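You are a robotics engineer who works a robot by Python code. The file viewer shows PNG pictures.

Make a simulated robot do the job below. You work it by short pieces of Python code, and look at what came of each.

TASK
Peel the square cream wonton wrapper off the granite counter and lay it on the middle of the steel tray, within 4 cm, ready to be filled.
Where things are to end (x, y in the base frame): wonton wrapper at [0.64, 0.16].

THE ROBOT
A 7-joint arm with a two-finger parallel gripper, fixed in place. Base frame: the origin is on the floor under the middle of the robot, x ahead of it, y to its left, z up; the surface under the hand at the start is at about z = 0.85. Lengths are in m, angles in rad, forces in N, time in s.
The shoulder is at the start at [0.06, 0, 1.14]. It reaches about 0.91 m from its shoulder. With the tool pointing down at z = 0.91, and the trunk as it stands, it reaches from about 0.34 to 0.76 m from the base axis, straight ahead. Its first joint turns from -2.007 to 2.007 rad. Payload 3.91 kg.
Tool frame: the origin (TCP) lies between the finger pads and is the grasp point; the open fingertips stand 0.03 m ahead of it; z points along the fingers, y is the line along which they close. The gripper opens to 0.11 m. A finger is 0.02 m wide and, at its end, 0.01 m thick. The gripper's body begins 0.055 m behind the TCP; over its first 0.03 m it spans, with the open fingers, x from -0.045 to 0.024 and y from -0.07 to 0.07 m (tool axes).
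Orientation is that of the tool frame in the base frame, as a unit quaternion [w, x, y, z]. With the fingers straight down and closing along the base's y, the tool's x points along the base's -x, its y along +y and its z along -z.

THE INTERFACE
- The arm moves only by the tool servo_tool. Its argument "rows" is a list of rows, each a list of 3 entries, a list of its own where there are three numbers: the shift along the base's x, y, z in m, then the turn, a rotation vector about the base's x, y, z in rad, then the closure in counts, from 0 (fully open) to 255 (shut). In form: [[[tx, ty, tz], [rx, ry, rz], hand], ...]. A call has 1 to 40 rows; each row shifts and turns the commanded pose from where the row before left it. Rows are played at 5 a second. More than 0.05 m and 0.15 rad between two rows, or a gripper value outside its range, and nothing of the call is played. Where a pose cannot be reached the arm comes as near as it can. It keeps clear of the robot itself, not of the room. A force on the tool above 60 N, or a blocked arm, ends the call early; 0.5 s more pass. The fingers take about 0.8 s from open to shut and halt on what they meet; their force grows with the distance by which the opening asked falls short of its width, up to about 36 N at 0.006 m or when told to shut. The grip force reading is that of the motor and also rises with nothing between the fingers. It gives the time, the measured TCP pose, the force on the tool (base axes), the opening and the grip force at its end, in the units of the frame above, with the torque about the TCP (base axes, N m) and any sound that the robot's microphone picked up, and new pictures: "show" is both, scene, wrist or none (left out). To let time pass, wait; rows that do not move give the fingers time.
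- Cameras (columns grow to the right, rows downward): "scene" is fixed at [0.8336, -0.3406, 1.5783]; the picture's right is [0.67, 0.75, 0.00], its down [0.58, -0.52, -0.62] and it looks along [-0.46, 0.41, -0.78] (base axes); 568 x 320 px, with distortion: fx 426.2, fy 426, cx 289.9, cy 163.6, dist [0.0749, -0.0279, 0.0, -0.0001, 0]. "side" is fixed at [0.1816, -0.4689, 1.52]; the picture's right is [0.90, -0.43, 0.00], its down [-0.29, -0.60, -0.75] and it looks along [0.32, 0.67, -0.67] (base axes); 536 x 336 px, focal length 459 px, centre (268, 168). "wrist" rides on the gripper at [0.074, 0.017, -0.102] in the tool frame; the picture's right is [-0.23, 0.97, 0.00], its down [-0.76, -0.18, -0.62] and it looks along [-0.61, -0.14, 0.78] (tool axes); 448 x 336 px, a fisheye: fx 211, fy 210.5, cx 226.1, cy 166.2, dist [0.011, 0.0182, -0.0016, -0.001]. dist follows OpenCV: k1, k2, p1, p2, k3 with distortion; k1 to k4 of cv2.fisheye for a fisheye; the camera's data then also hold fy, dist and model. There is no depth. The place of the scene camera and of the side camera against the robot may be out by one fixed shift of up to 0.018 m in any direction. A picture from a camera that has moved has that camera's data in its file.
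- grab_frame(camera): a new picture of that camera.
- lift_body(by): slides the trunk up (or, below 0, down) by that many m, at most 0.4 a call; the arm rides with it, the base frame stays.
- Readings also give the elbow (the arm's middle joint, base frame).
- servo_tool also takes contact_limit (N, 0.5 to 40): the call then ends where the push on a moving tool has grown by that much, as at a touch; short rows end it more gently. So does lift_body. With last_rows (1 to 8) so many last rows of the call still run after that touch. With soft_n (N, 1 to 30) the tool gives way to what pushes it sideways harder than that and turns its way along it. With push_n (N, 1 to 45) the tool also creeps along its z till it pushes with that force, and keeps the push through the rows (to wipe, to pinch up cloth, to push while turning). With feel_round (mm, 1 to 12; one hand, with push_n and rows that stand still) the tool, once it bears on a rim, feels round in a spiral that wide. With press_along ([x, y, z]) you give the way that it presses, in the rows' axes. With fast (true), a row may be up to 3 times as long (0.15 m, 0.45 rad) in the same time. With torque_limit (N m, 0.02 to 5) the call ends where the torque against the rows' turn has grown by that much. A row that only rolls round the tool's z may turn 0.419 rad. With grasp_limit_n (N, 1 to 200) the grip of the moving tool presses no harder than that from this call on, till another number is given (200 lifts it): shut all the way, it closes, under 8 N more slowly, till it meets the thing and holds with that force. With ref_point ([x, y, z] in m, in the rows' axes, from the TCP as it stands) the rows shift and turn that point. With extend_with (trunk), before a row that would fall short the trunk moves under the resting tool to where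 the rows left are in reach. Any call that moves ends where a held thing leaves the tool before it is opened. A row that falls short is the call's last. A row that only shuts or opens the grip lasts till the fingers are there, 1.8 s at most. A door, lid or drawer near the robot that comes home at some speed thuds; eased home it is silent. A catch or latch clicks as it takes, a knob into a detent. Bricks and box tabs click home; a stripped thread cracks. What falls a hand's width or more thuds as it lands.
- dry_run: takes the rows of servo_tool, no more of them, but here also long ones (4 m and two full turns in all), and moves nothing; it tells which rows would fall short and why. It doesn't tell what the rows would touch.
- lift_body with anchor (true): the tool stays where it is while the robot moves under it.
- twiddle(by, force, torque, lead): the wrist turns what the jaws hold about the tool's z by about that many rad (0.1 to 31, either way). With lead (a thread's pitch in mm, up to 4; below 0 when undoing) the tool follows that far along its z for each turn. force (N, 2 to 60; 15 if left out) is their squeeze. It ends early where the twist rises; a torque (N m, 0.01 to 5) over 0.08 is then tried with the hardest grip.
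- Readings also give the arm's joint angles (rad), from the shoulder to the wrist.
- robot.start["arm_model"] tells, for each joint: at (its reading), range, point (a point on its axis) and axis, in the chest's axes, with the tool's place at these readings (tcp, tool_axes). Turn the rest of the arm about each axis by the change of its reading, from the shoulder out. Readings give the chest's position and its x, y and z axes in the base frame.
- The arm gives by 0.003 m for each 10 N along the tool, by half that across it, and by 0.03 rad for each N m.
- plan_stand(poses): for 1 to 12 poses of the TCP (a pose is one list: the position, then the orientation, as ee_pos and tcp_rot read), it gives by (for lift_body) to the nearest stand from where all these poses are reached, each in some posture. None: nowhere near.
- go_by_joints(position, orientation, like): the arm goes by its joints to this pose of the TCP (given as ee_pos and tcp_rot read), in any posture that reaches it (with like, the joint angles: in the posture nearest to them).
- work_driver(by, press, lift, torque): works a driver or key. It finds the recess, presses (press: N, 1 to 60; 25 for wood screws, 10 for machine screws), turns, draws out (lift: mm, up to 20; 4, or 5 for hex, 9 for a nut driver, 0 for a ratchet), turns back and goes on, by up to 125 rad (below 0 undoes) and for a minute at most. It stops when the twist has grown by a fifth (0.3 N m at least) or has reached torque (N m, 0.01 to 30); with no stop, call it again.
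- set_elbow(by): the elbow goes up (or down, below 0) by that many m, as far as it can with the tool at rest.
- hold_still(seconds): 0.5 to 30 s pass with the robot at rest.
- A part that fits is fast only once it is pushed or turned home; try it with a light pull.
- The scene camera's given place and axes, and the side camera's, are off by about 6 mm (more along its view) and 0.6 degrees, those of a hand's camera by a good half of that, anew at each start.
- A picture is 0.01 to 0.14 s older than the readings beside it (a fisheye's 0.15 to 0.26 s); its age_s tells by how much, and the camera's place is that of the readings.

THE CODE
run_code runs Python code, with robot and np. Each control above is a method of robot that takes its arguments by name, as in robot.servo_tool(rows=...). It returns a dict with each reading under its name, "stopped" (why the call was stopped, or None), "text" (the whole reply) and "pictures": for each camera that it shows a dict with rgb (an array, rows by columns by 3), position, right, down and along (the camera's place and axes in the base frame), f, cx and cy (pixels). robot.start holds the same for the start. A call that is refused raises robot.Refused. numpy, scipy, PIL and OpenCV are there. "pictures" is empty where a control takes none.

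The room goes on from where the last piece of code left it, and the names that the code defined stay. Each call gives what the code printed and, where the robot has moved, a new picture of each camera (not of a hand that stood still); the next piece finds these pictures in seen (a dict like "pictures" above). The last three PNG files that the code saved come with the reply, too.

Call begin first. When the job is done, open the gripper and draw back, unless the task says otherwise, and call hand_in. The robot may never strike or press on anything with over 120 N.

Request:
begin()

```text
The code runs in /workdir/runs/start0.
clock: 0.0
ee_pos: [0.4012, 0.2548, 1.0591]
tcp_rot: [0.001, 0.0, 1.0, 0.0]
contact_force: [0.3, 0.5, 0.4]
torque: [0.0, -0.01, 0.01]
finger_gap: 0.1096
grip_force: 0.0
joint angles: [-0.782, 0.435, -0.18, 2.011, 0.117, 0.707, 0.531]
elbow: [0.2046, 0.1351, 1.4757]
trunk travel left (down, up): [-0.725, 0.265]
chest position: [0.0008, -0.0, 1.1398]
chest axes: [[1.0, -0.0002, -0.0002], [0.0002, 1.0, -0.0001], [0.0002, 0.0001, 1.0]]
at 0 s; pictures: scene, wrist, side
```

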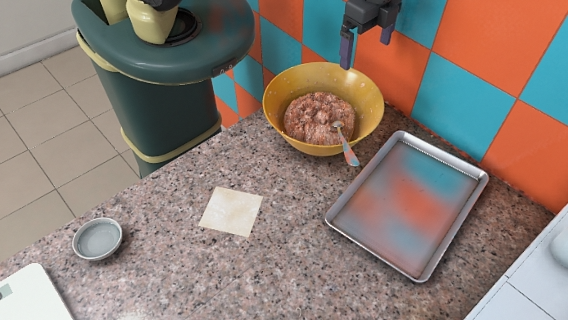

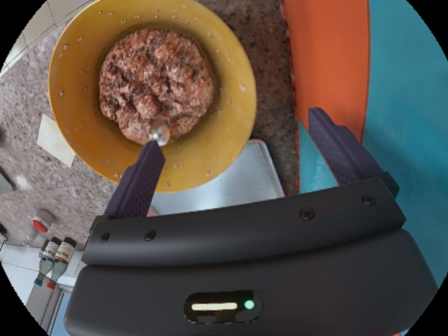

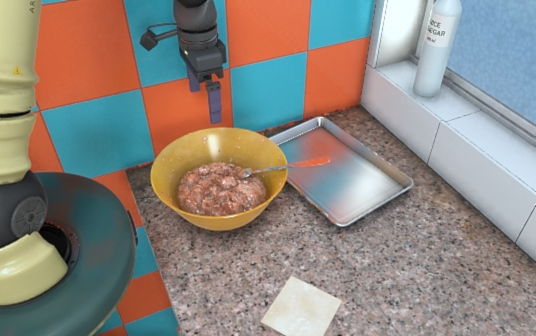

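```python
import cv2, numpy as np
from PIL import Image
print(robot.start.keys())
for k,v in robot.start['pictures'].items():
    print(k,{a:b for a,b in v.items() if a!='rgb'}, v['rgb'].shape)
print(robot.start['arm_model'])
for k,v in robot.start['pictures'].items():
    Image.fromarray(v['rgb']).resize((v['rgb'].shape[1]*3,v['rgb'].shape[0]*3),Image.LANCZOS).save(k+'_big.png')
```

```text
dict_keys(['stopped', 'text', 'clock', 'ee_pos', 'tcp_rot', 'contact_force', 'torque', 'finger_gap', 'grip_force', 'joint angles', 'elbow', 'trunk travel left (down, up)', 'chest position', 'chest axes', 'pictures', 'arm_model'])
scene {'position': array([ 0.8336, -0.3406,  1.5783]), 'right': array([0.6665, 0.7455, 0.    ]), 'down': array([ 0.5834, -0.5216, -0.6226]), 'along': array([-0.4641,  0.4149, -0.7826]), 'f': 426.2, 'cx': 289.9, 'cy': 163.6, 'fy': 426.0, 'dist': array([ 0.0749, -0.0279,  0.    , -0.0001,  0.    ]), 'model': 'radial', 'age_s': 0.072} (320, 568, 3)
wrist {'position': array([0.3251, 0.2728, 1.1601]), 'right': array([0.2272, 0.9738, 0.    ]), 'down': array([ 0.7626, -0.1778,  0.6219]), 'along': array([ 0.6057, -0.1413, -0.7831]), 'f': 211.0, 'cx': 226.1, 'cy': 166.2, 'fy': 210.5, 'dist': array([ 0.011 ,  0.0182, -0.0016, -0.001 ]), 'model': 'fisheye', 'age_s': 0.199} (336, 448, 3)
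side {'position': array([ 0.1816, -0.4689,  1.52  ]), 'right': array([ 0.9033, -0.429 ,  0.    ]), 'down': array([-0.2854, -0.6008, -0.7467]), 'along': array([ 0.3204,  0.6745, -0.6652]), 'f': 458.8, 'cx': 268.0, 'cy': 168.0, 'age_s': 0.081} (336, 536, 3)
{'at': [-0.78278, 0.43371, -0.18012, 2.01027, 0.11694, 0.70703, 0.53023], 'range': [[-1.95477, 1.95477], [-0.31416, 2.70526], [-2.56563, 2.56563], [0.03491, 2.56563], [-2.86234, 2.86234], [-2.00713, 2.00713], [-3.00197, 3.00197]], 'point': [[0.0598, -0.0001, -0.0998], [0.0598, -0.0001, 0.0002], [0.0945, 0.0344, 0.106], [0.204, 0.1339, 0.3373], [0.2821, 0.1847, 0.2857], [0.4008, 0.2543, 0.1247], [0.4008, 0.2544, 0.0547]], 'axis': [[0.0002, 0.0001, -1.0], [-0.7052, 0.709, 0.0], [0.2978, 0.2963, 0.9075], [-0.5785, 0.8122, -0.0753], [0.5605, 0.3287, -0.7602], [-0.5054, 0.8629, 0.0005], [0.0, 0.0005, -1.0]], 'slides': [False, False, False, False, False, False, False], 'tcp': [0.4008, 0.2545, -0.0803], 'tool_axes': [[-1.0, 0.0003, 0.0], [0.0003, 1.0, 0.0005], [0.0, 0.0005, -1.0]]}
at 0 s; pictures: scene_big.png, wrist_big.png, side_big.png
```

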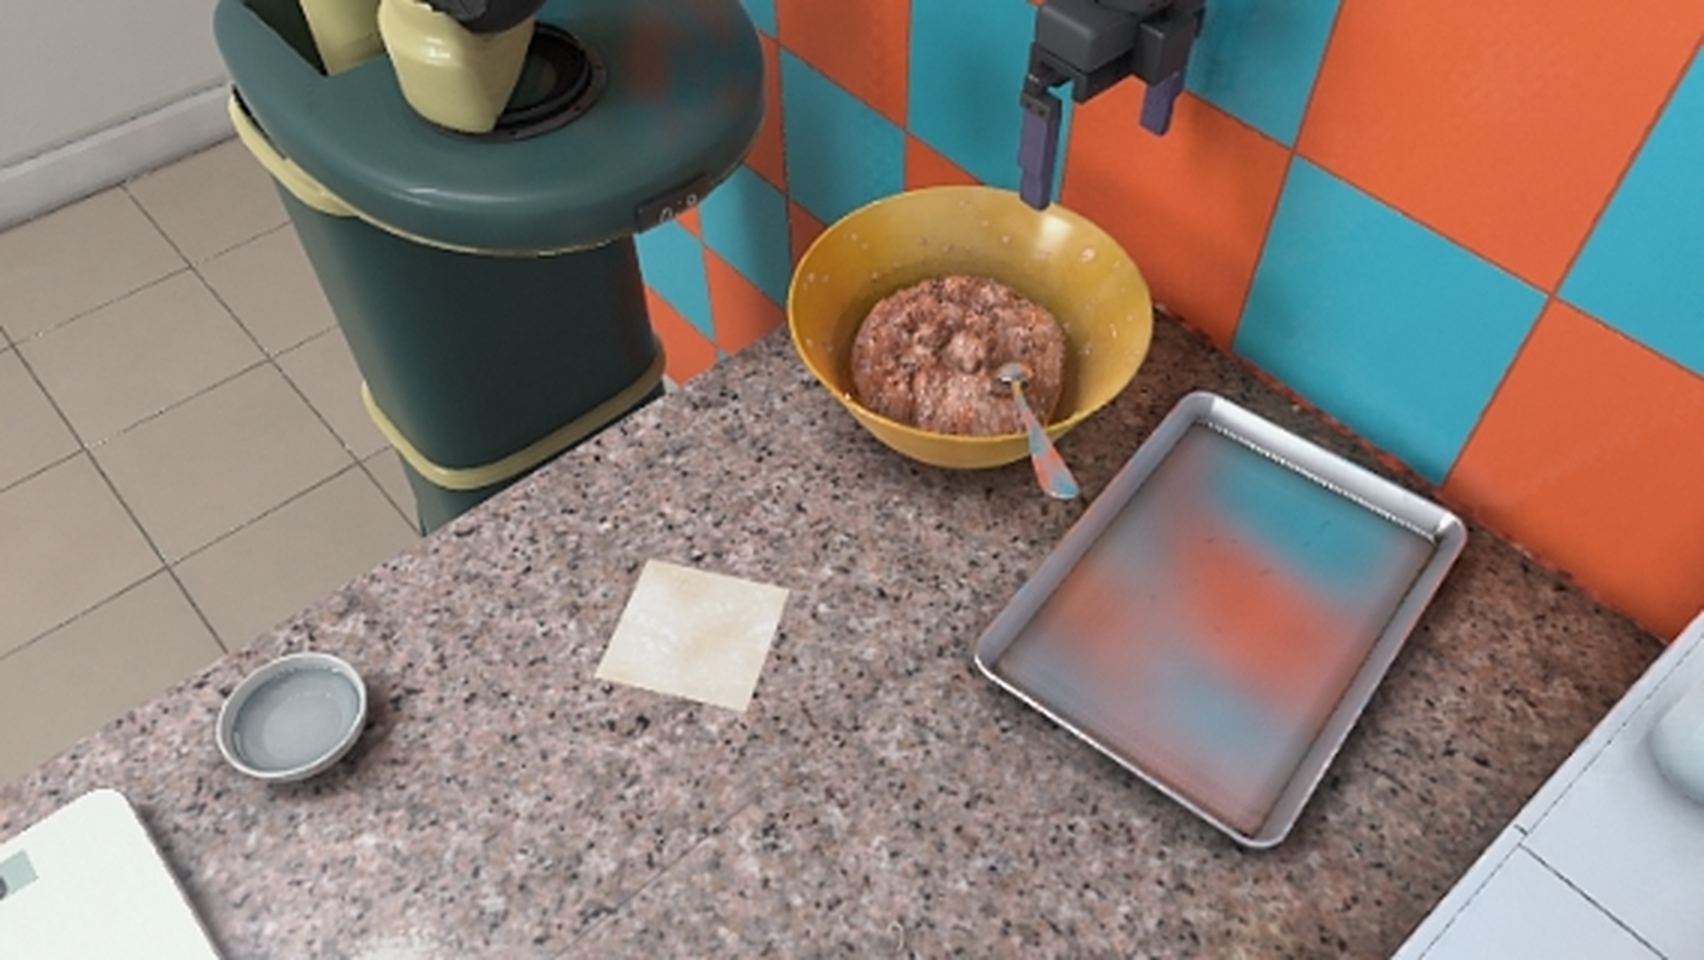

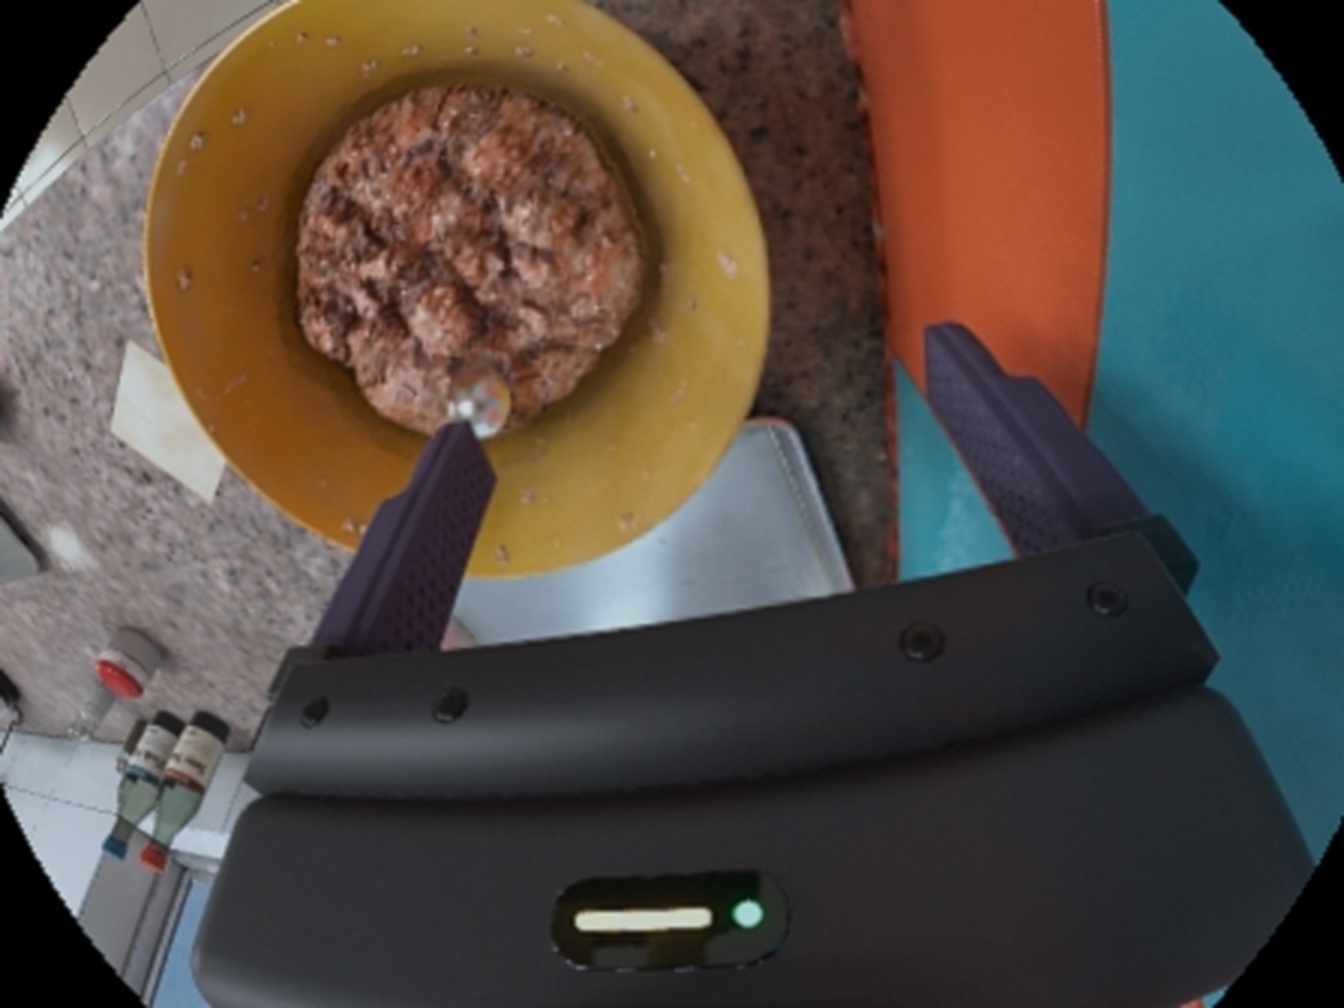

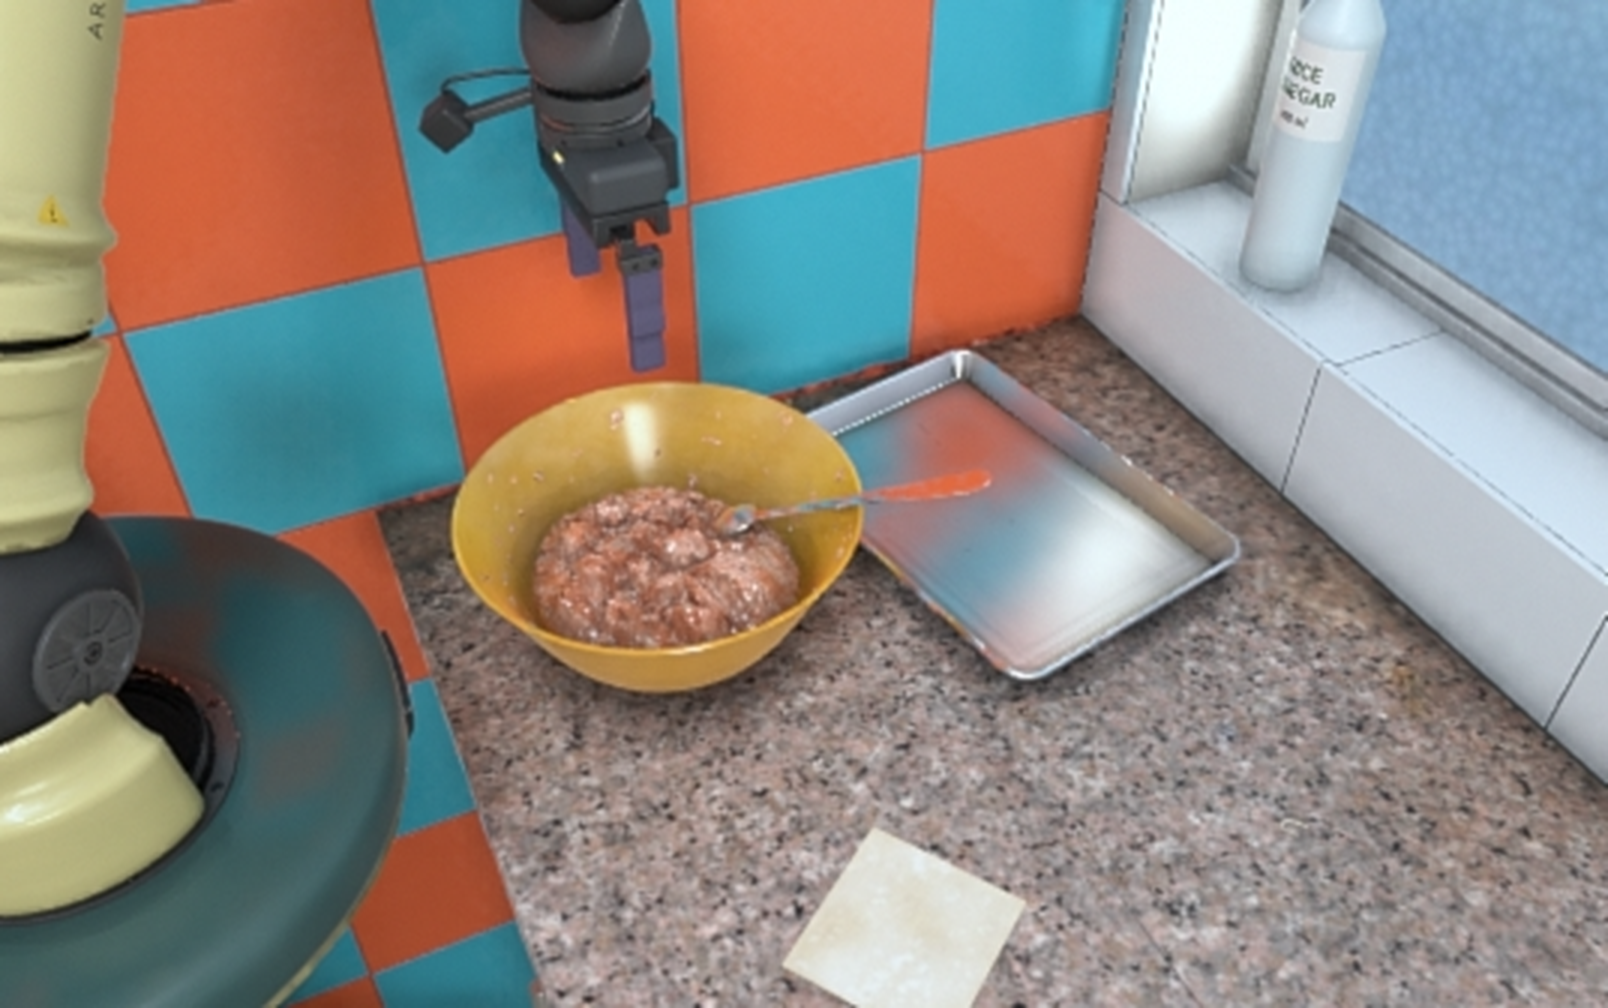

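```python
from scipy.spatial.transform import Rotation as R
def ray(p,u,v):
    K=np.array([[p['f'],0,p['cx']],[0,p.get('fy',p['f']),p['cy']],[0,0,1.]])
    pt=np.array([[[u,v]]],float)
    m=p.get('model')
    if m=='fisheye': n=cv2.fisheye.undistortPoints(pt,K,np.array(p['dist']))[0,0]
    elif m=='radial': n=cv2.undistortPoints(pt,K,np.array(p['dist']))[0,0]
    else: n=[(u-p['cx'])/p['f'],(v-p['cy'])/p['f']]
    d=n[0]*np.array(p['right'])+n[1]*np.array(p['down'])+np.array(p['along'])
    return np.array(p['position']),d/np.linalg.norm(d)
def onz(p,u,v,z=0.85):
    o,d=ray(p,u,v); return o+d*(z-o[2])/d[2]
def proj(p,X):
    X=np.atleast_2d(X)-p['position']
    c=np.stack([X@p['right'],X@p['down'],X@p['along']],1)
    K=np.array([[p['f'],0,p['cx']],[0,p.get('fy',p['f']),p['cy']],[0,0,1.]])
    m=p.get('model')
    if m=='fisheye': return cv2.fisheye.projectPoints(c[None],np.zeros(3),np.zeros(3),K,np.array(p['dist']))[0][0]
    return cv2.projectPoints(c,np.zeros(3),np.zeros(3),K,np.array(p['dist']) if m else np.zeros(5))[0][:,0]
def tri(*rs):
    A=np.zeros((3,3));b=np.zeros(3)
    for o,d in rs:
        M=np.eye(3)-np.outer(d,d);A+=M;b+=M@o
    X=np.linalg.solve(A,b)
    return X,[np.linalg.norm(np.cross(X-o,d)) for o,d in rs]
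P=robot.start['pictures']
np.set_printoptions(precision=4,suppress=True)
f3=lambda u,v:((u+.5)/3-.5,(v+.5)/3-.5)
for uv in [(650,559),(790,589),(746,712),(595,677)]: print('scene',onz(P['scene'],*f3(*uv)))
for uv in [(876,827),(1026,903),(783,964)]: print('side',onz(P['side'],*f3(*uv)))
for uv in [(1198,388),(1472,520),(1272,856),(968,660)]: print('tray',onz(P['scene'],*f3(*uv),0.87))
print(tri(ray(P['scene'],*f3(650,559)),ray(P['side'],*f3(783,964))))
print(tri(ray(P['scene'],*f3(790,589)),ray(P['side'],*f3(876,827))))
print(tri(ray(P['scene'],*f3(746,712)),ray(P['side'],*f3(1026,903))))
print('spoon end',tri(ray(P['scene'],*f3(1066,496)),ray(P['side'],*f3(990,480))))
for uv in [(1150,300),(1440,490),(1670,640),(1390,958),(790,320),(10,790)]: print('edge',onz(P['scene'],*f3(*uv),0.85))
```

```text
scene [ 0.3438 -0.1091  0.85  ]
scene [ 0.4283 -0.0525  0.85  ]
scene [ 0.4826 -0.1336  0.85  ]
scene [ 0.397  -0.1906  0.85  ]
side [ 0.4211 -0.0606  0.85  ]
side [ 0.4728 -0.1405  0.85  ]
side [ 0.3361 -0.1164  0.85  ]
tray [0.5033 0.2851 0.87  ]
tray [0.7068 0.3258 0.87  ]
tray [0.7647 0.0285 0.87  ]
tray [ 0.5576 -0.0104  0.87  ]
(array([ 0.3382, -0.1083,  0.8398]), [np.float64(0.0024468322982795416), np.float64(0.0024468322982796817)])
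(array([ 0.4244, -0.0517,  0.8406]), [np.float64(0.0027577121440203224), np.float64(0.0027577121440203974)])
(array([ 0.4778, -0.1324,  0.8383]), [np.float64(0.0021131814891214773), np.float64(0.0021131814891214486)])
spoon end (array([0.5572, 0.0618, 0.9735]), [np.float64(0.0031345755811545643), np.float64(0.003134575581154369)])
edge [0.4045 0.3509 0.85  ]
edge [0.6733 0.3518 0.85  ]
edge [0.841  0.3516 0.85  ]
edge [0.8411 0.0399 0.85  ]
edge [0.2247 0.1157 0.85  ]
edge [ 0.2284 -0.491   0.85  ]
at 0 s; pictures: none, as the robot has not moved
```

```python
state={'r':robot.start}
def rot(q): return R.from_quat([q[1],q[2],q[3],q[0]])
Rdown=rot([0,0,1,0])
def cur():
    r=state['r']; return np.array(r['ee_pos']),rot(r['tcp_rot'])
def mkrows(p,Rt,hand,step=0.03,astep=0.1,start=None):
    p0,R0=start if start else cur()
    d=np.array(p)-p0; rv=(Rt*R0.inv()).as_rotvec() if Rt is not None else np.zeros(3)
    n=int(max(1,np.ceil(np.linalg.norm(d)/step),np.ceil(np.linalg.norm(rv)/astep)))
    return [[list(map(float,d/n)),list(map(float,rv/n)),int(hand)] for _ in range(n)]
def rep(r):
    print('t',r['clock'],'p',r['ee_pos'],'q',r['tcp_rot'],'F',r['contact_force'],'T',r['torque'],'gap',r['finger_gap'],'gf',r['grip_force'],'stop',r['stopped'])
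def servo(rows,**kw):
    for i in range(0,len(rows),40):
        r=robot.servo_tool(rows=rows[i:i+40],**kw); state['r']=r; rep(r)
        if r['stopped']: break
    return r
def go(p,Rt,hand,step=0.03,astep=0.1,**kw): return servo(mkrows(p,Rt,hand,step,astep),**kw)
def grab(c):
    r=robot.grab_frame(camera=c); return r['pictures'][c]
def save(p,name,box=None,s=3):
    im=Image.fromarray(p['rgb'])
    if box: im=im.crop(box)
    im.resize((im.width*s,im.height*s),Image.LANCZOS).save(name)
r=go([0.40,0.255,1.08],Rdown,0)
r=go([0.43,-0.12,1.08],Rdown,0)
r=go([0.43,-0.12,0.98],Rdown,0)
print(r['text'])
w1=grab('wrist'); save(w1,'w.png')
```

```text
t 0.7 p [0.3992, 0.2536, 1.0805] q [0.001, 0.0, 1.0, 0.0] F [-0.2, 0.4, -0.5] T [0.0, 0.02, 0.03] gap 0.1096 gf 0.0 stop None
t 3.8 p [0.4305, -0.1188, 1.0799] q [0.001, 0.0, 1.0, 0.001] F [-0.3, 0.7, 0.3] T [0.0, 0.01, -0.02] gap 0.1096 gf 0.0 stop None
t 5.0 p [0.4298, -0.1185, 0.9805] q [-0.002, -0.001, 1.0, 0.001] F [0.3, 0.8, 0.0] T [-0.02, 0.02, 0.0] gap 0.1096 gf 0.1 stop None
clock: 5.0
ee_pos: [0.4298, -0.1185, 0.9805]
tcp_rot: [-0.002, -0.001, 1.0, 0.001]
contact_force: [0.3, 0.8, 0.0]
torque: [-0.02, 0.02, 0.0]
finger_gap: 0.1096
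grip_force: 0.1
joint angles: [0.138, 0.543, -0.218, 2.194, 0.267, 0.431, -0.569]
elbow: [0.2896, -0.0369, 1.4556]
joints allow a turn about the tool's z of: [4.538, -3.84]
trunk travel left (down, up): [-0.725, 0.265]
chest position: [0.0007, -0.0, 1.1398]
chest axes: [[1.0, -0.0002, -0.0001], [0.0002, 1.0, -0.0001], [0.0001, 0.0001, 1.0]]
at 5 s; pictures: scene, wrist, side, w.png
```

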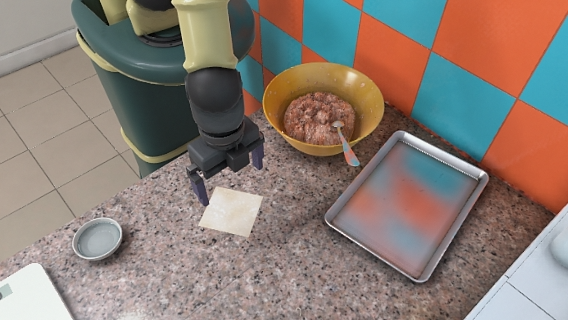

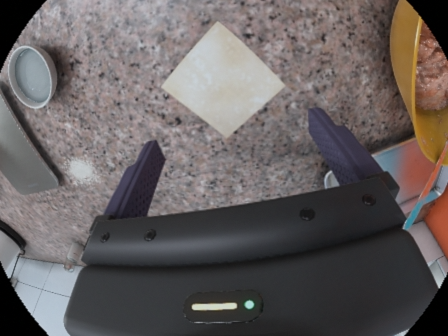

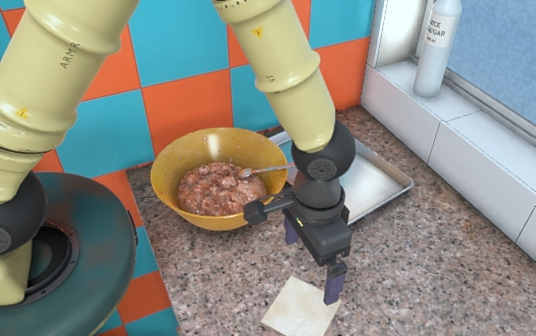

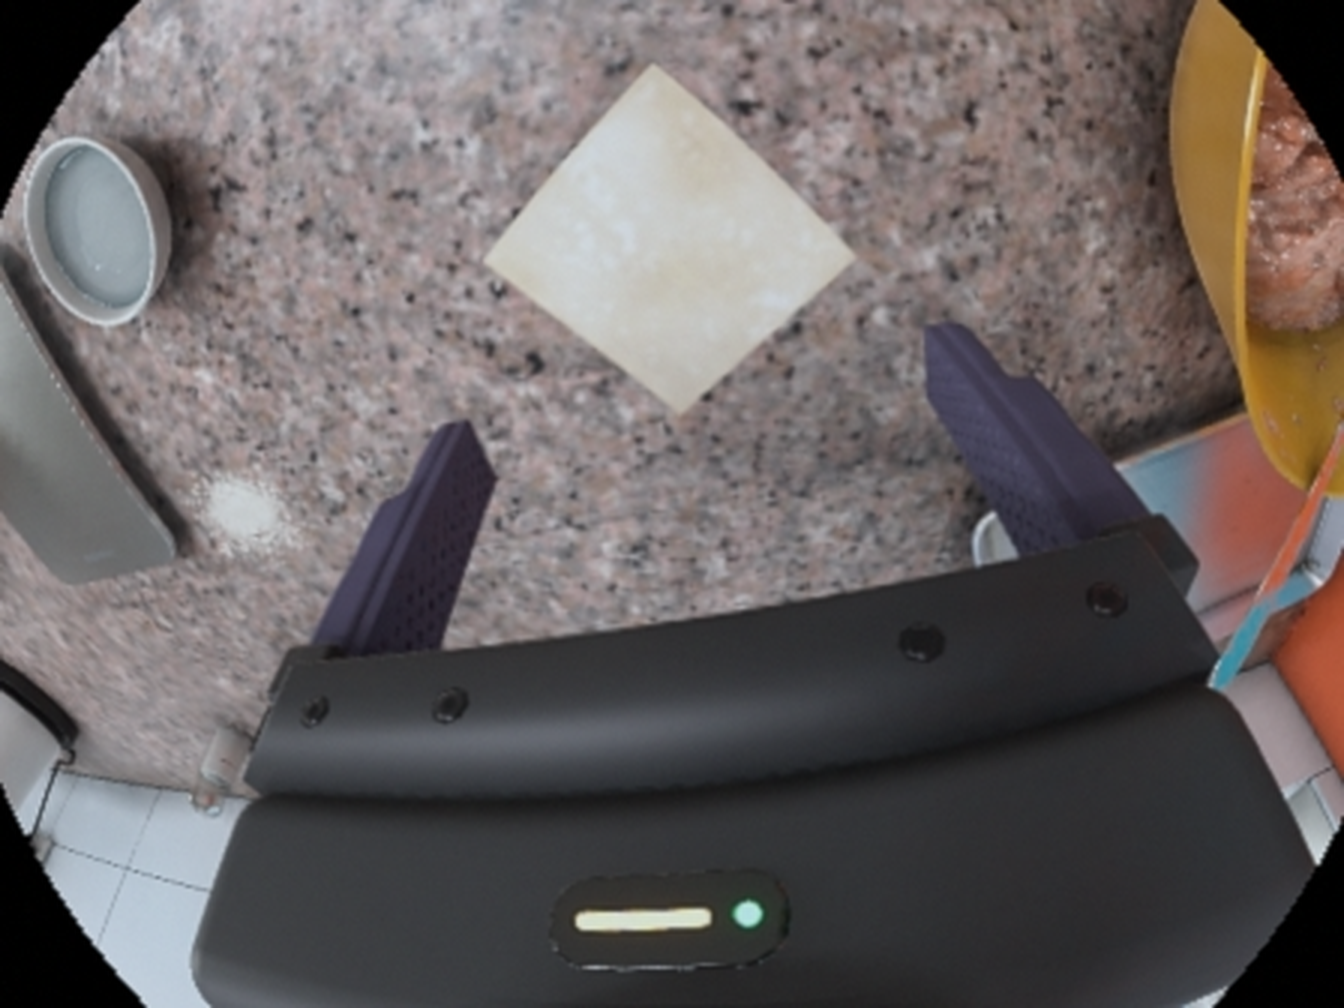

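```python
C=np.array([onz(w1,*f3(*uv)) for uv in [(653,63),(857,258),(680,416),(483,261)]])
print(C,C.mean(0),[np.linalg.norm(C[i]-C[(i+1)%4]) for i in range(4)])
r=go([0.53,-0.18,0.98],Rdown,255)
r=go([0.53,-0.18,0.90],Rdown,255)
w2=grab('wrist'); 
r=servo([[[0,0,-0.002],[0,0,0],255]]*20,contact_limit=3)
print(r['text'])
r=robot.hold_still(seconds=1); state['r']=r; rep(r)
w3=grab('wrist'); save(w3,'w.png')
```

```text
[[ 0.35   -0.1096  0.85  ]
 [ 0.4353 -0.0513  0.85  ]
 [ 0.49   -0.133   0.85  ]
 [ 0.4037 -0.1901  0.85  ]] [ 0.4198 -0.121   0.85  ] [np.float64(0.10329436141839428), np.float64(0.09826025369234981), np.float64(0.10352192042558557), np.float64(0.09672089172403106)]
t 6.2 p [0.5314, -0.181, 0.9802] q [-0.002, -0.001, 1.0, 0.0] F [-0.7, -0.3, 0.5] T [-0.03, 0.0, 0.03] gap 0.0 gf 25.5 stop None
t 7.2 p [0.531, -0.1806, 0.8996] q [0.001, 0.003, 1.0, -0.004] F [0.4, -0.1, 0.4] T [-0.01, -0.01, 0.03] gap 0.0 gf 25.0 stop None
t 10.2 p [0.532, -0.1804, 0.8809] q [0.001, 0.003, 1.0, -0.004] F [-0.1, 0.4, 0.8] T [0.05, 0.03, -0.03] gap 0.0 gf 25.9 stop stopped in row 12: the force on the tool changed by as much as was asked; the commanded pose now lies on the row's line, as far along as the tool got
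clock: 10.2
ee_pos: [0.532, -0.1804, 0.8809]
tcp_rot: [0.001, 0.003, 1.0, -0.004]
contact_force: [-0.1, 0.4, 0.8]
torque: [0.05, 0.03, -0.03]
finger_gap: 0.0
grip_force: 25.9
joint angles: [0.234, 0.923, -0.187, 1.766, 0.314, 0.476, -0.621]
elbow: [0.3842, -0.0832, 1.3426]
joints allow a turn about the tool's z of: [4.363, -3.491]
trunk travel left (down, up): [-0.725, 0.265]
chest position: [0.0009, -0.0, 1.1395]
chest axes: [[1.0, 0.0, -0.0001], [0.0, 1.0, -0.0001], [0.0001, 0.0001, 1.0]]
stopped in row 12: the force on the tool changed by as much as was asked; the commanded pose now lies on the row's line, as far along as the tool got
t 11.2 p [0.5296, -0.1811, 0.8794] q [0.002, 0.003, 1.0, -0.004] F [1.6, 0.0, 1.0] T [0.0, -0.04, -0.03] gap 0.0 gf 25.2 stop None
at 11 s; pictures: scene, wrist, side, w.png
```

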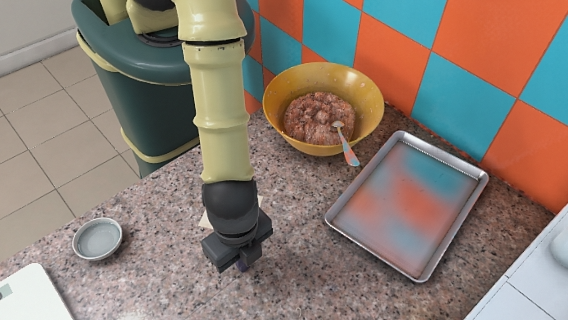

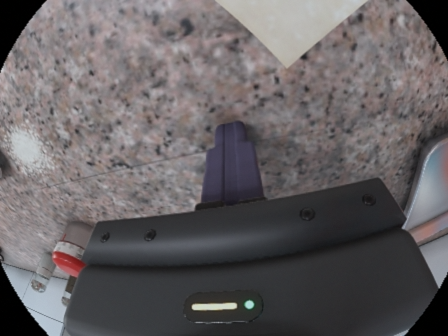

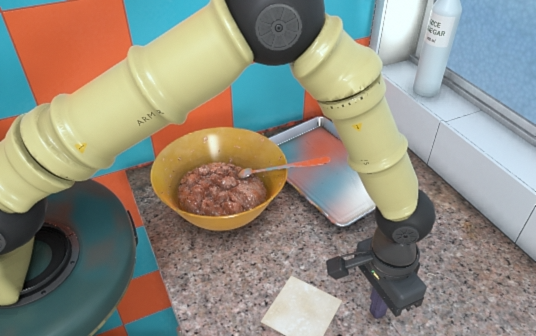

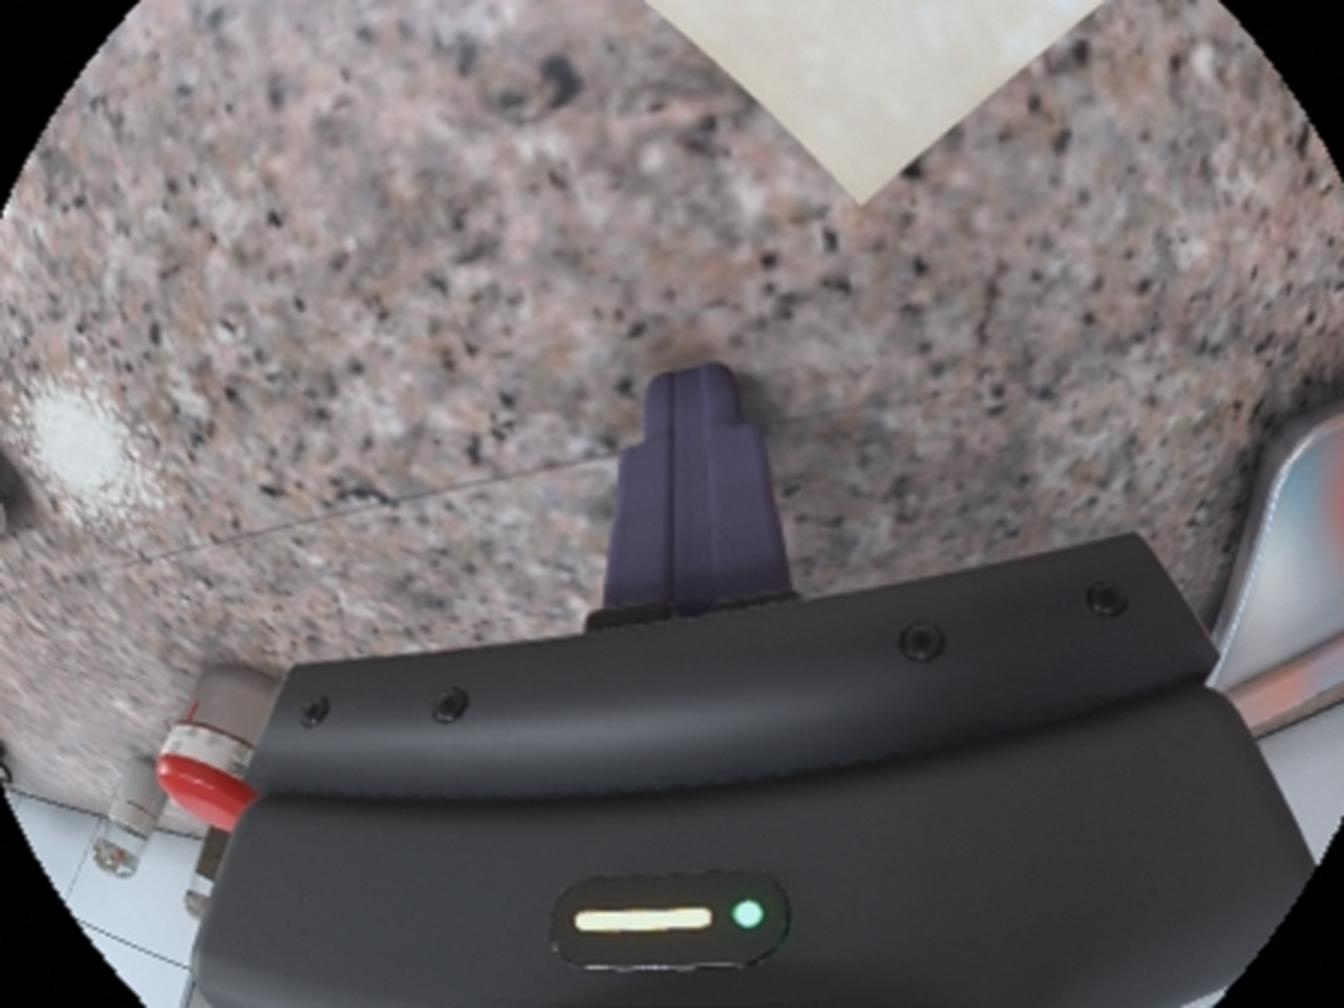

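```python
print('C2 from w3',onz(w3,*f3(862,206)))
for uv in [(790,310),(1153,310),(970,186),(970,438)]:
    print('bowl scene',onz(P['scene'],*f3(*uv),0.96))
for uv in [(452,525),(862,510),(660,382),(660,652)]:
    print('bowl side',onz(P['side'],*f3(*uv),0.96))
def Ryaw(deg): return R.from_euler('z',deg,degrees=True)*Rdown
r=go([0.53,-0.18,0.97],Rdown,255)
Rg=Ryaw(34-180)
rows=mkrows([0.41,-0.11,0.97],Rg,170,astep=0.14)
print(robot.dry_run(rows=rows)['text'])
r=servo(rows)
r=go([0.405,-0.105,0.93],Rg,170)
print(r['text'])
robot.hold_still(seconds=0.5)
w4=grab('wrist'); save(w4,'w.png')
```

```text
C2 from w3 [ 0.4902 -0.1316  0.85  ]
bowl scene [0.3091 0.0531 0.96  ]
bowl scene [0.4773 0.2404 0.96  ]
bowl scene [0.296  0.2411 0.96  ]
bowl scene [0.4765 0.0638 0.96  ]
bowl side [0.2517 0.1737 0.96  ]
bowl side [0.4807 0.0799 0.96  ]
bowl side [0.4162 0.2548 0.96  ]
bowl side [0.328  0.0239 0.96  ]
t 12.4 p [0.53, -0.1802, 0.9714] q [-0.002, -0.002, 1.0, -0.002] F [0.1, 0.0, 0.5] T [-0.03, 0.0, 0.01] gap 0.0 gf 25.7 stop None
every row is in reach
t 16.7 p [0.4092, -0.1088, 0.9694] q [0.004, 0.957, 0.289, 0.001] F [-0.8, 0.2, -1.0] T [0.0, 0.0, -0.04] gap 0.037 gf 0.1 stop None
t 17.6 p [0.405, -0.1035, 0.9291] q [0.003, 0.955, 0.296, -0.002] F [0.5, -0.3, 0.6] T [0.02, 0.01, 0.02] gap 0.037 gf 0.1 stop None
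clock: 17.6
ee_pos: [0.405, -0.1035, 0.9291]
tcp_rot: [0.003, 0.955, 0.296, -0.002]
contact_force: [0.5, -0.3, 0.6]
torque: [0.02, 0.01, 0.02]
finger_gap: 0.037
grip_force: 0.1
joint angles: [-0.246, 0.757, -0.679, 2.304, 1.164, 0.483, 1.141]
elbow: [0.3436, 0.0477, 1.4041]
joints allow a turn about the tool's z of: [1.92, -6.283]
trunk travel left (down, up): [-0.725, 0.265]
chest position: [0.0006, 0.0001, 1.1397]
chest axes: [[1.0, 0.0017, -0.0001], [-0.0017, 1.0, -0.0002], [0.0001, 0.0002, 1.0]]
at 18 s; pictures: scene, wrist, side, w.png
```

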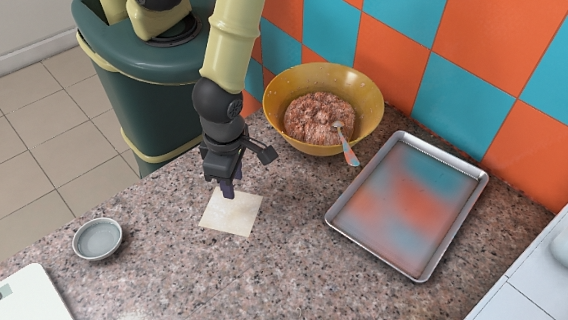

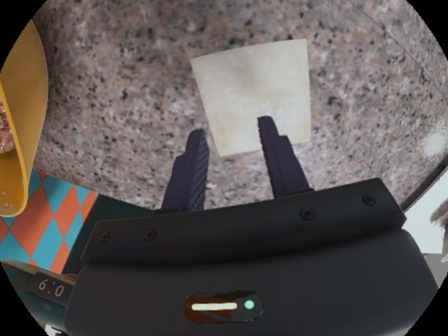

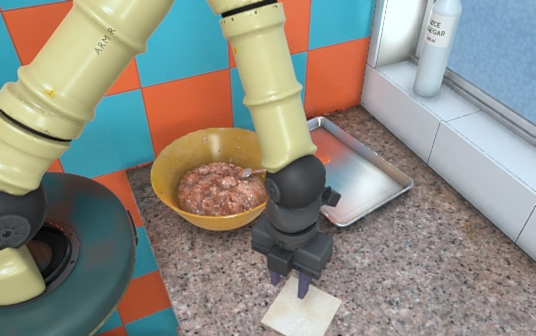

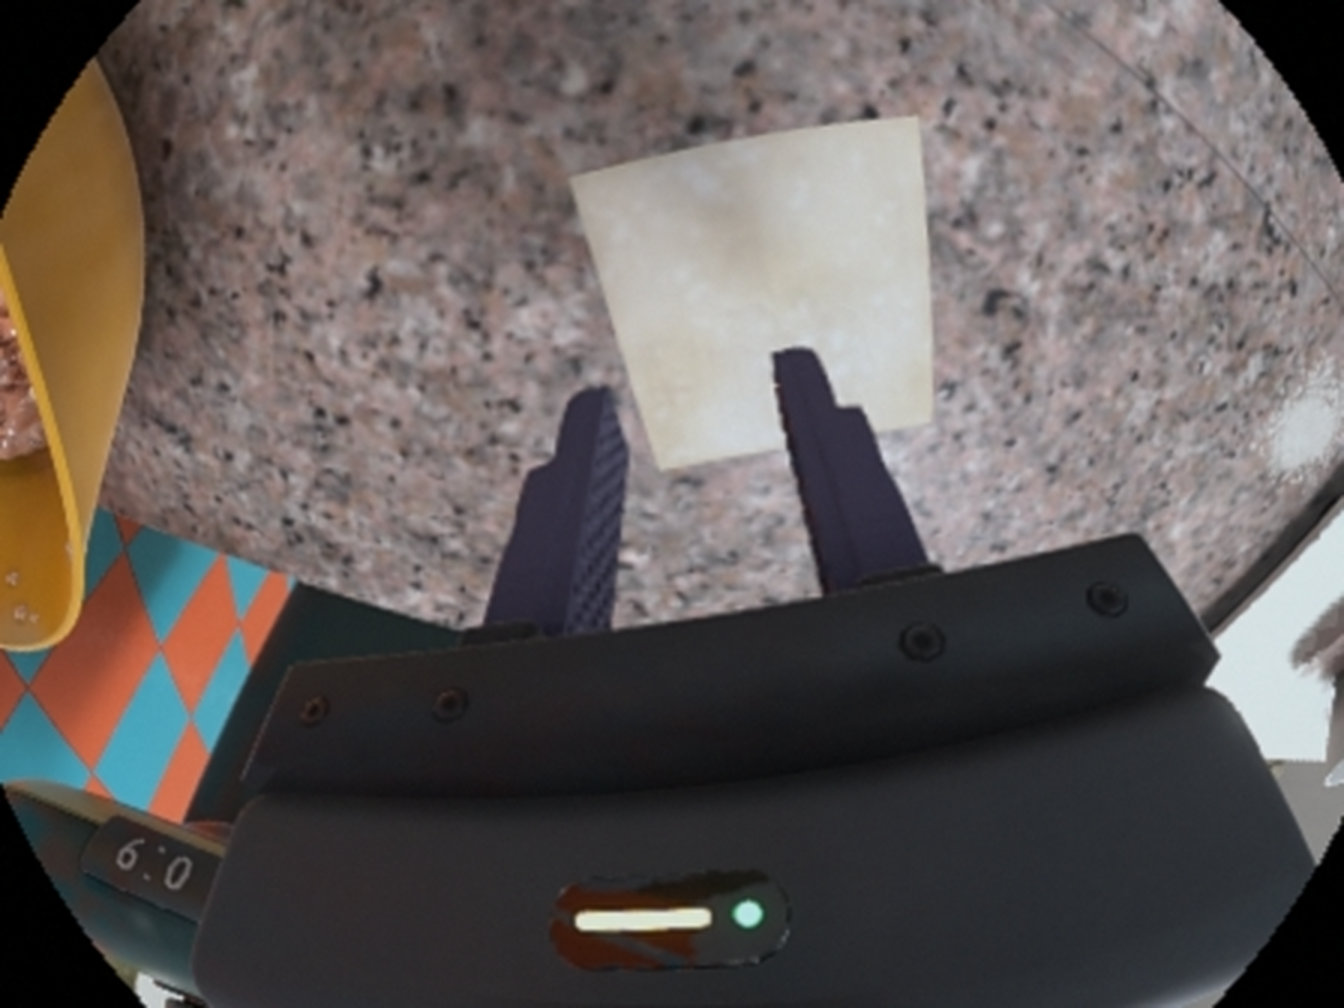

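```python
C4=np.array([onz(w4,*f3(*uv),0.8505) for uv in [(662,471),(570,178),(919,116),(933,422)]])
print(C4,C4.mean(0),[np.linalg.norm(C4[i]-C4[(i+1)%4]) for i in range(4)])
Cm=(C+C4)/2
e=Cm[1]-Cm[0]+Cm[2]-Cm[3]; e/=np.linalg.norm(e); n=np.array([-e[1],e[0],0]); ang=np.degrees(np.arctan2(e[1],e[0])); print(ang,n)
mid=(Cm[0]+Cm[1])/2
g=mid-n*0.024; print(g)
Rg=Ryaw(ang-180)
r=go([g[0],g[1],0.888],Rg,185,step=0.015)
r=robot.hold_still(seconds=0.6); state['r']=r; rep(r)
w5=grab('wrist'); save(w5,'w.png',box=(112,20,362,210),s=5)
```

```text
[[ 0.3501 -0.1175  0.8505]
 [ 0.4361 -0.0581  0.8505]
 [ 0.4909 -0.1402  0.8505]
 [ 0.4048 -0.1981  0.8505]] [ 0.4205 -0.1285  0.8505] [np.float64(0.104419829884688), np.float64(0.09869860419681115), np.float64(0.10373364792986725), np.float64(0.09743548105119823)]
34.08701608199121 [-0.5605  0.8282  0.    ]
[ 0.4063 -0.104   0.8502]
t 19.2 p [0.4075, -0.1059, 0.8867] q [-0.004, 0.957, 0.291, 0.001] F [0.1, -0.3, -0.6] T [0.02, -0.05, 0.0] gap 0.03 gf 0.0 stop None
t 19.8 p [0.4081, -0.1059, 0.8858] q [-0.003, 0.957, 0.291, 0.001] F [0.4, -0.1, 0.1] T [0.02, 0.01, -0.01] gap 0.03 gf 0.1 stop None
at 20 s; pictures: scene, wrist, side, w.png
```

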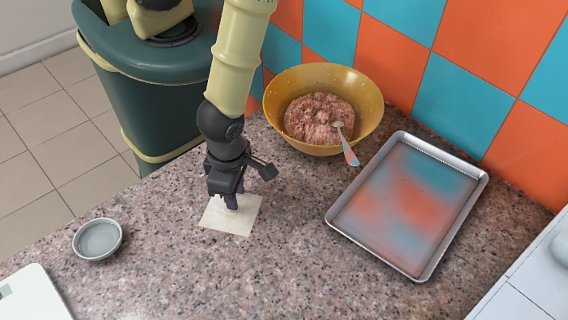

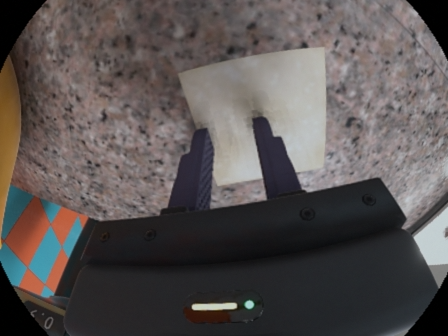

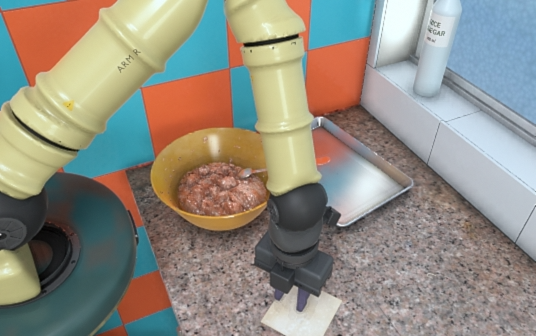

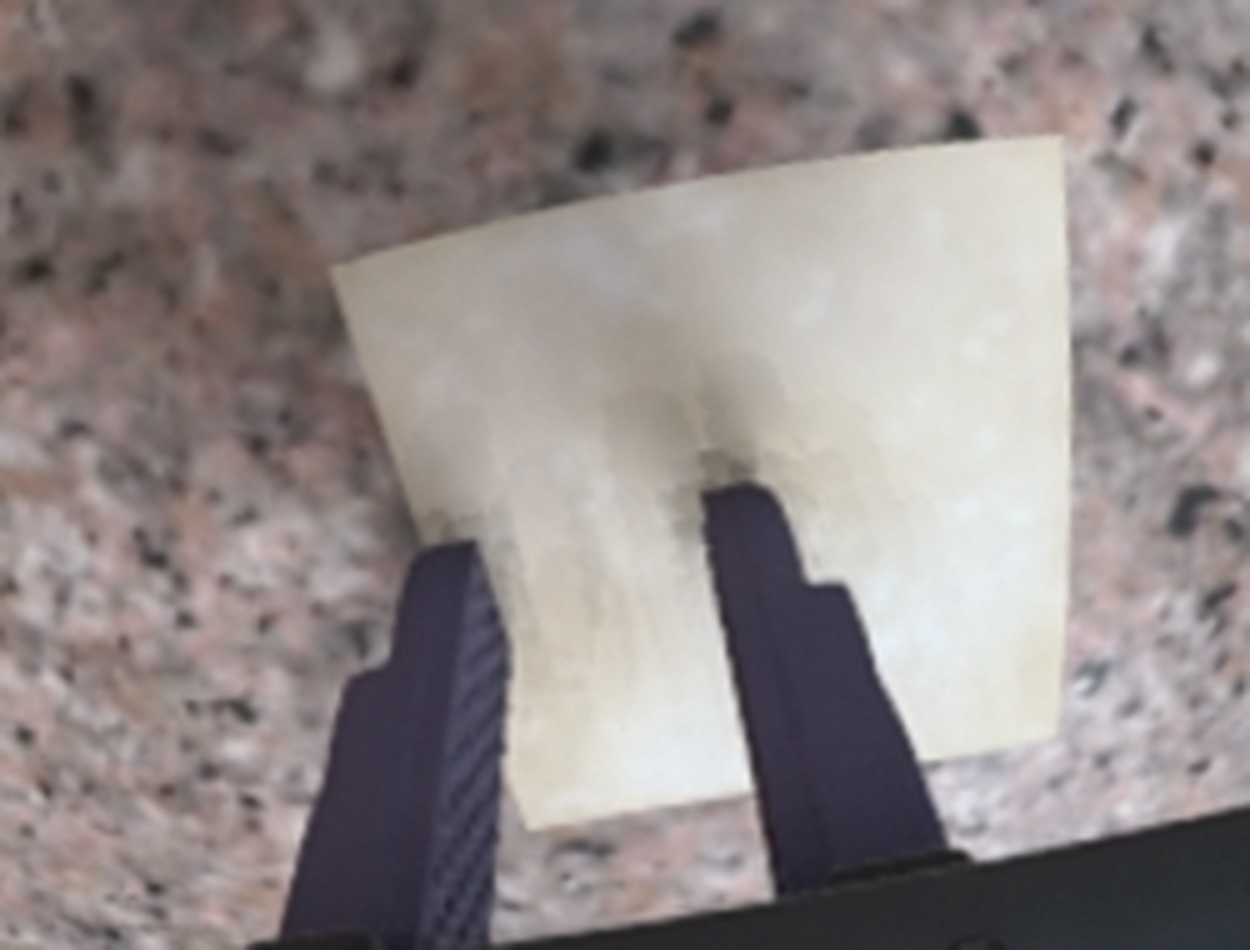

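```python
r=servo([[[0,0,-0.001],[0,0,0],185]]*10,contact_limit=3)
r=servo([[[0,0,0],[0,0,0],185]]*6,push_n=4,grasp_limit_n=10)
print(r['text'])
w6=grab('wrist'); save(w6,'w0.png',box=(112,20,362,210),s=4)
r=servo([[[0,0,0],[0,0,0],h] for h in (194,203,212,221,221,221)],push_n=4)
print(r['text'])
w7=grab('wrist'); save(w7,'w.png',box=(112,20,362,210),s=4)
```

```text
t 22.1 p [0.4082, -0.106, 0.8815] q [-0.003, 0.956, 0.292, 0.001] F [-0.5, -0.5, 1.2] T [-0.06, -0.04, -0.02] gap 0.03 gf 0.2 stop stopped in row 9: the force on the tool changed by as much as was asked; the commanded pose now lies on the row's line, as far along as the tool got
t 23.5 p [0.4083, -0.106, 0.8814] q [-0.002, 0.956, 0.292, 0.001] F [-0.8, 0.1, 3.1] T [-0.09, -0.06, -0.02] gap 0.03 gf 0.2 stop None
clock: 23.5
ee_pos: [0.4083, -0.106, 0.8814]
tcp_rot: [-0.002, 0.956, 0.292, 0.001]
contact_force: [-0.8, 0.1, 3.1]
mean force: [-0.09, 0.05, 3.25]
torque: [-0.09, -0.06, -0.02]
finger_gap: 0.03
grip_force: 0.2
joint angles: [-0.126, 0.853, -0.525, 2.279, 1.374, 0.4, 0.953]
elbow: [0.3744, 0.0219, 1.3697]
joints allow a turn about the tool's z of: [2.094, -6.283]
trunk travel left (down, up): [-0.725, 0.265]
chest position: [-0.0004, -0.0002, 1.1396]
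chest axes: [[1.0, -0.0001, 0.0], [0.0001, 1.0, -0.0001], [0.0, 0.0001, 1.0]]
t 26.5 p [0.408, -0.1058, 0.8814] q [0.001, 0.956, 0.292, 0.001] F [0.4, -0.4, 4.2] T [0.0, -0.05, 0.0] gap 0.0143 gf 0.9 stop None
clock: 26.5
ee_pos: [0.408, -0.1058, 0.8814]
tcp_rot: [0.001, 0.956, 0.292, 0.001]
contact_force: [0.4, -0.4, 4.2]
mean force: [-0.08, -0.15, 4.11]
torque: [0.0, -0.05, 0.0]
finger_gap: 0.0143
grip_force: 0.9
joint angles: [-0.127, 0.852, -0.524, 2.279, 1.374, 0.396, 0.953]
elbow: [0.3744, 0.0219, 1.3697]
joints allow a turn about the tool's z of: [2.094, -6.283]
trunk travel left (down, up): [-0.725, 0.265]
chest position: [-0.0004, -0.0002, 1.1396]
chest axes: [[1.0, -0.0001, 0.0], [0.0001, 1.0, -0.0001], [0.0, 0.0001, 1.0]]
at 27 s; pictures: scene, wrist, side, w0.png, w.png
```

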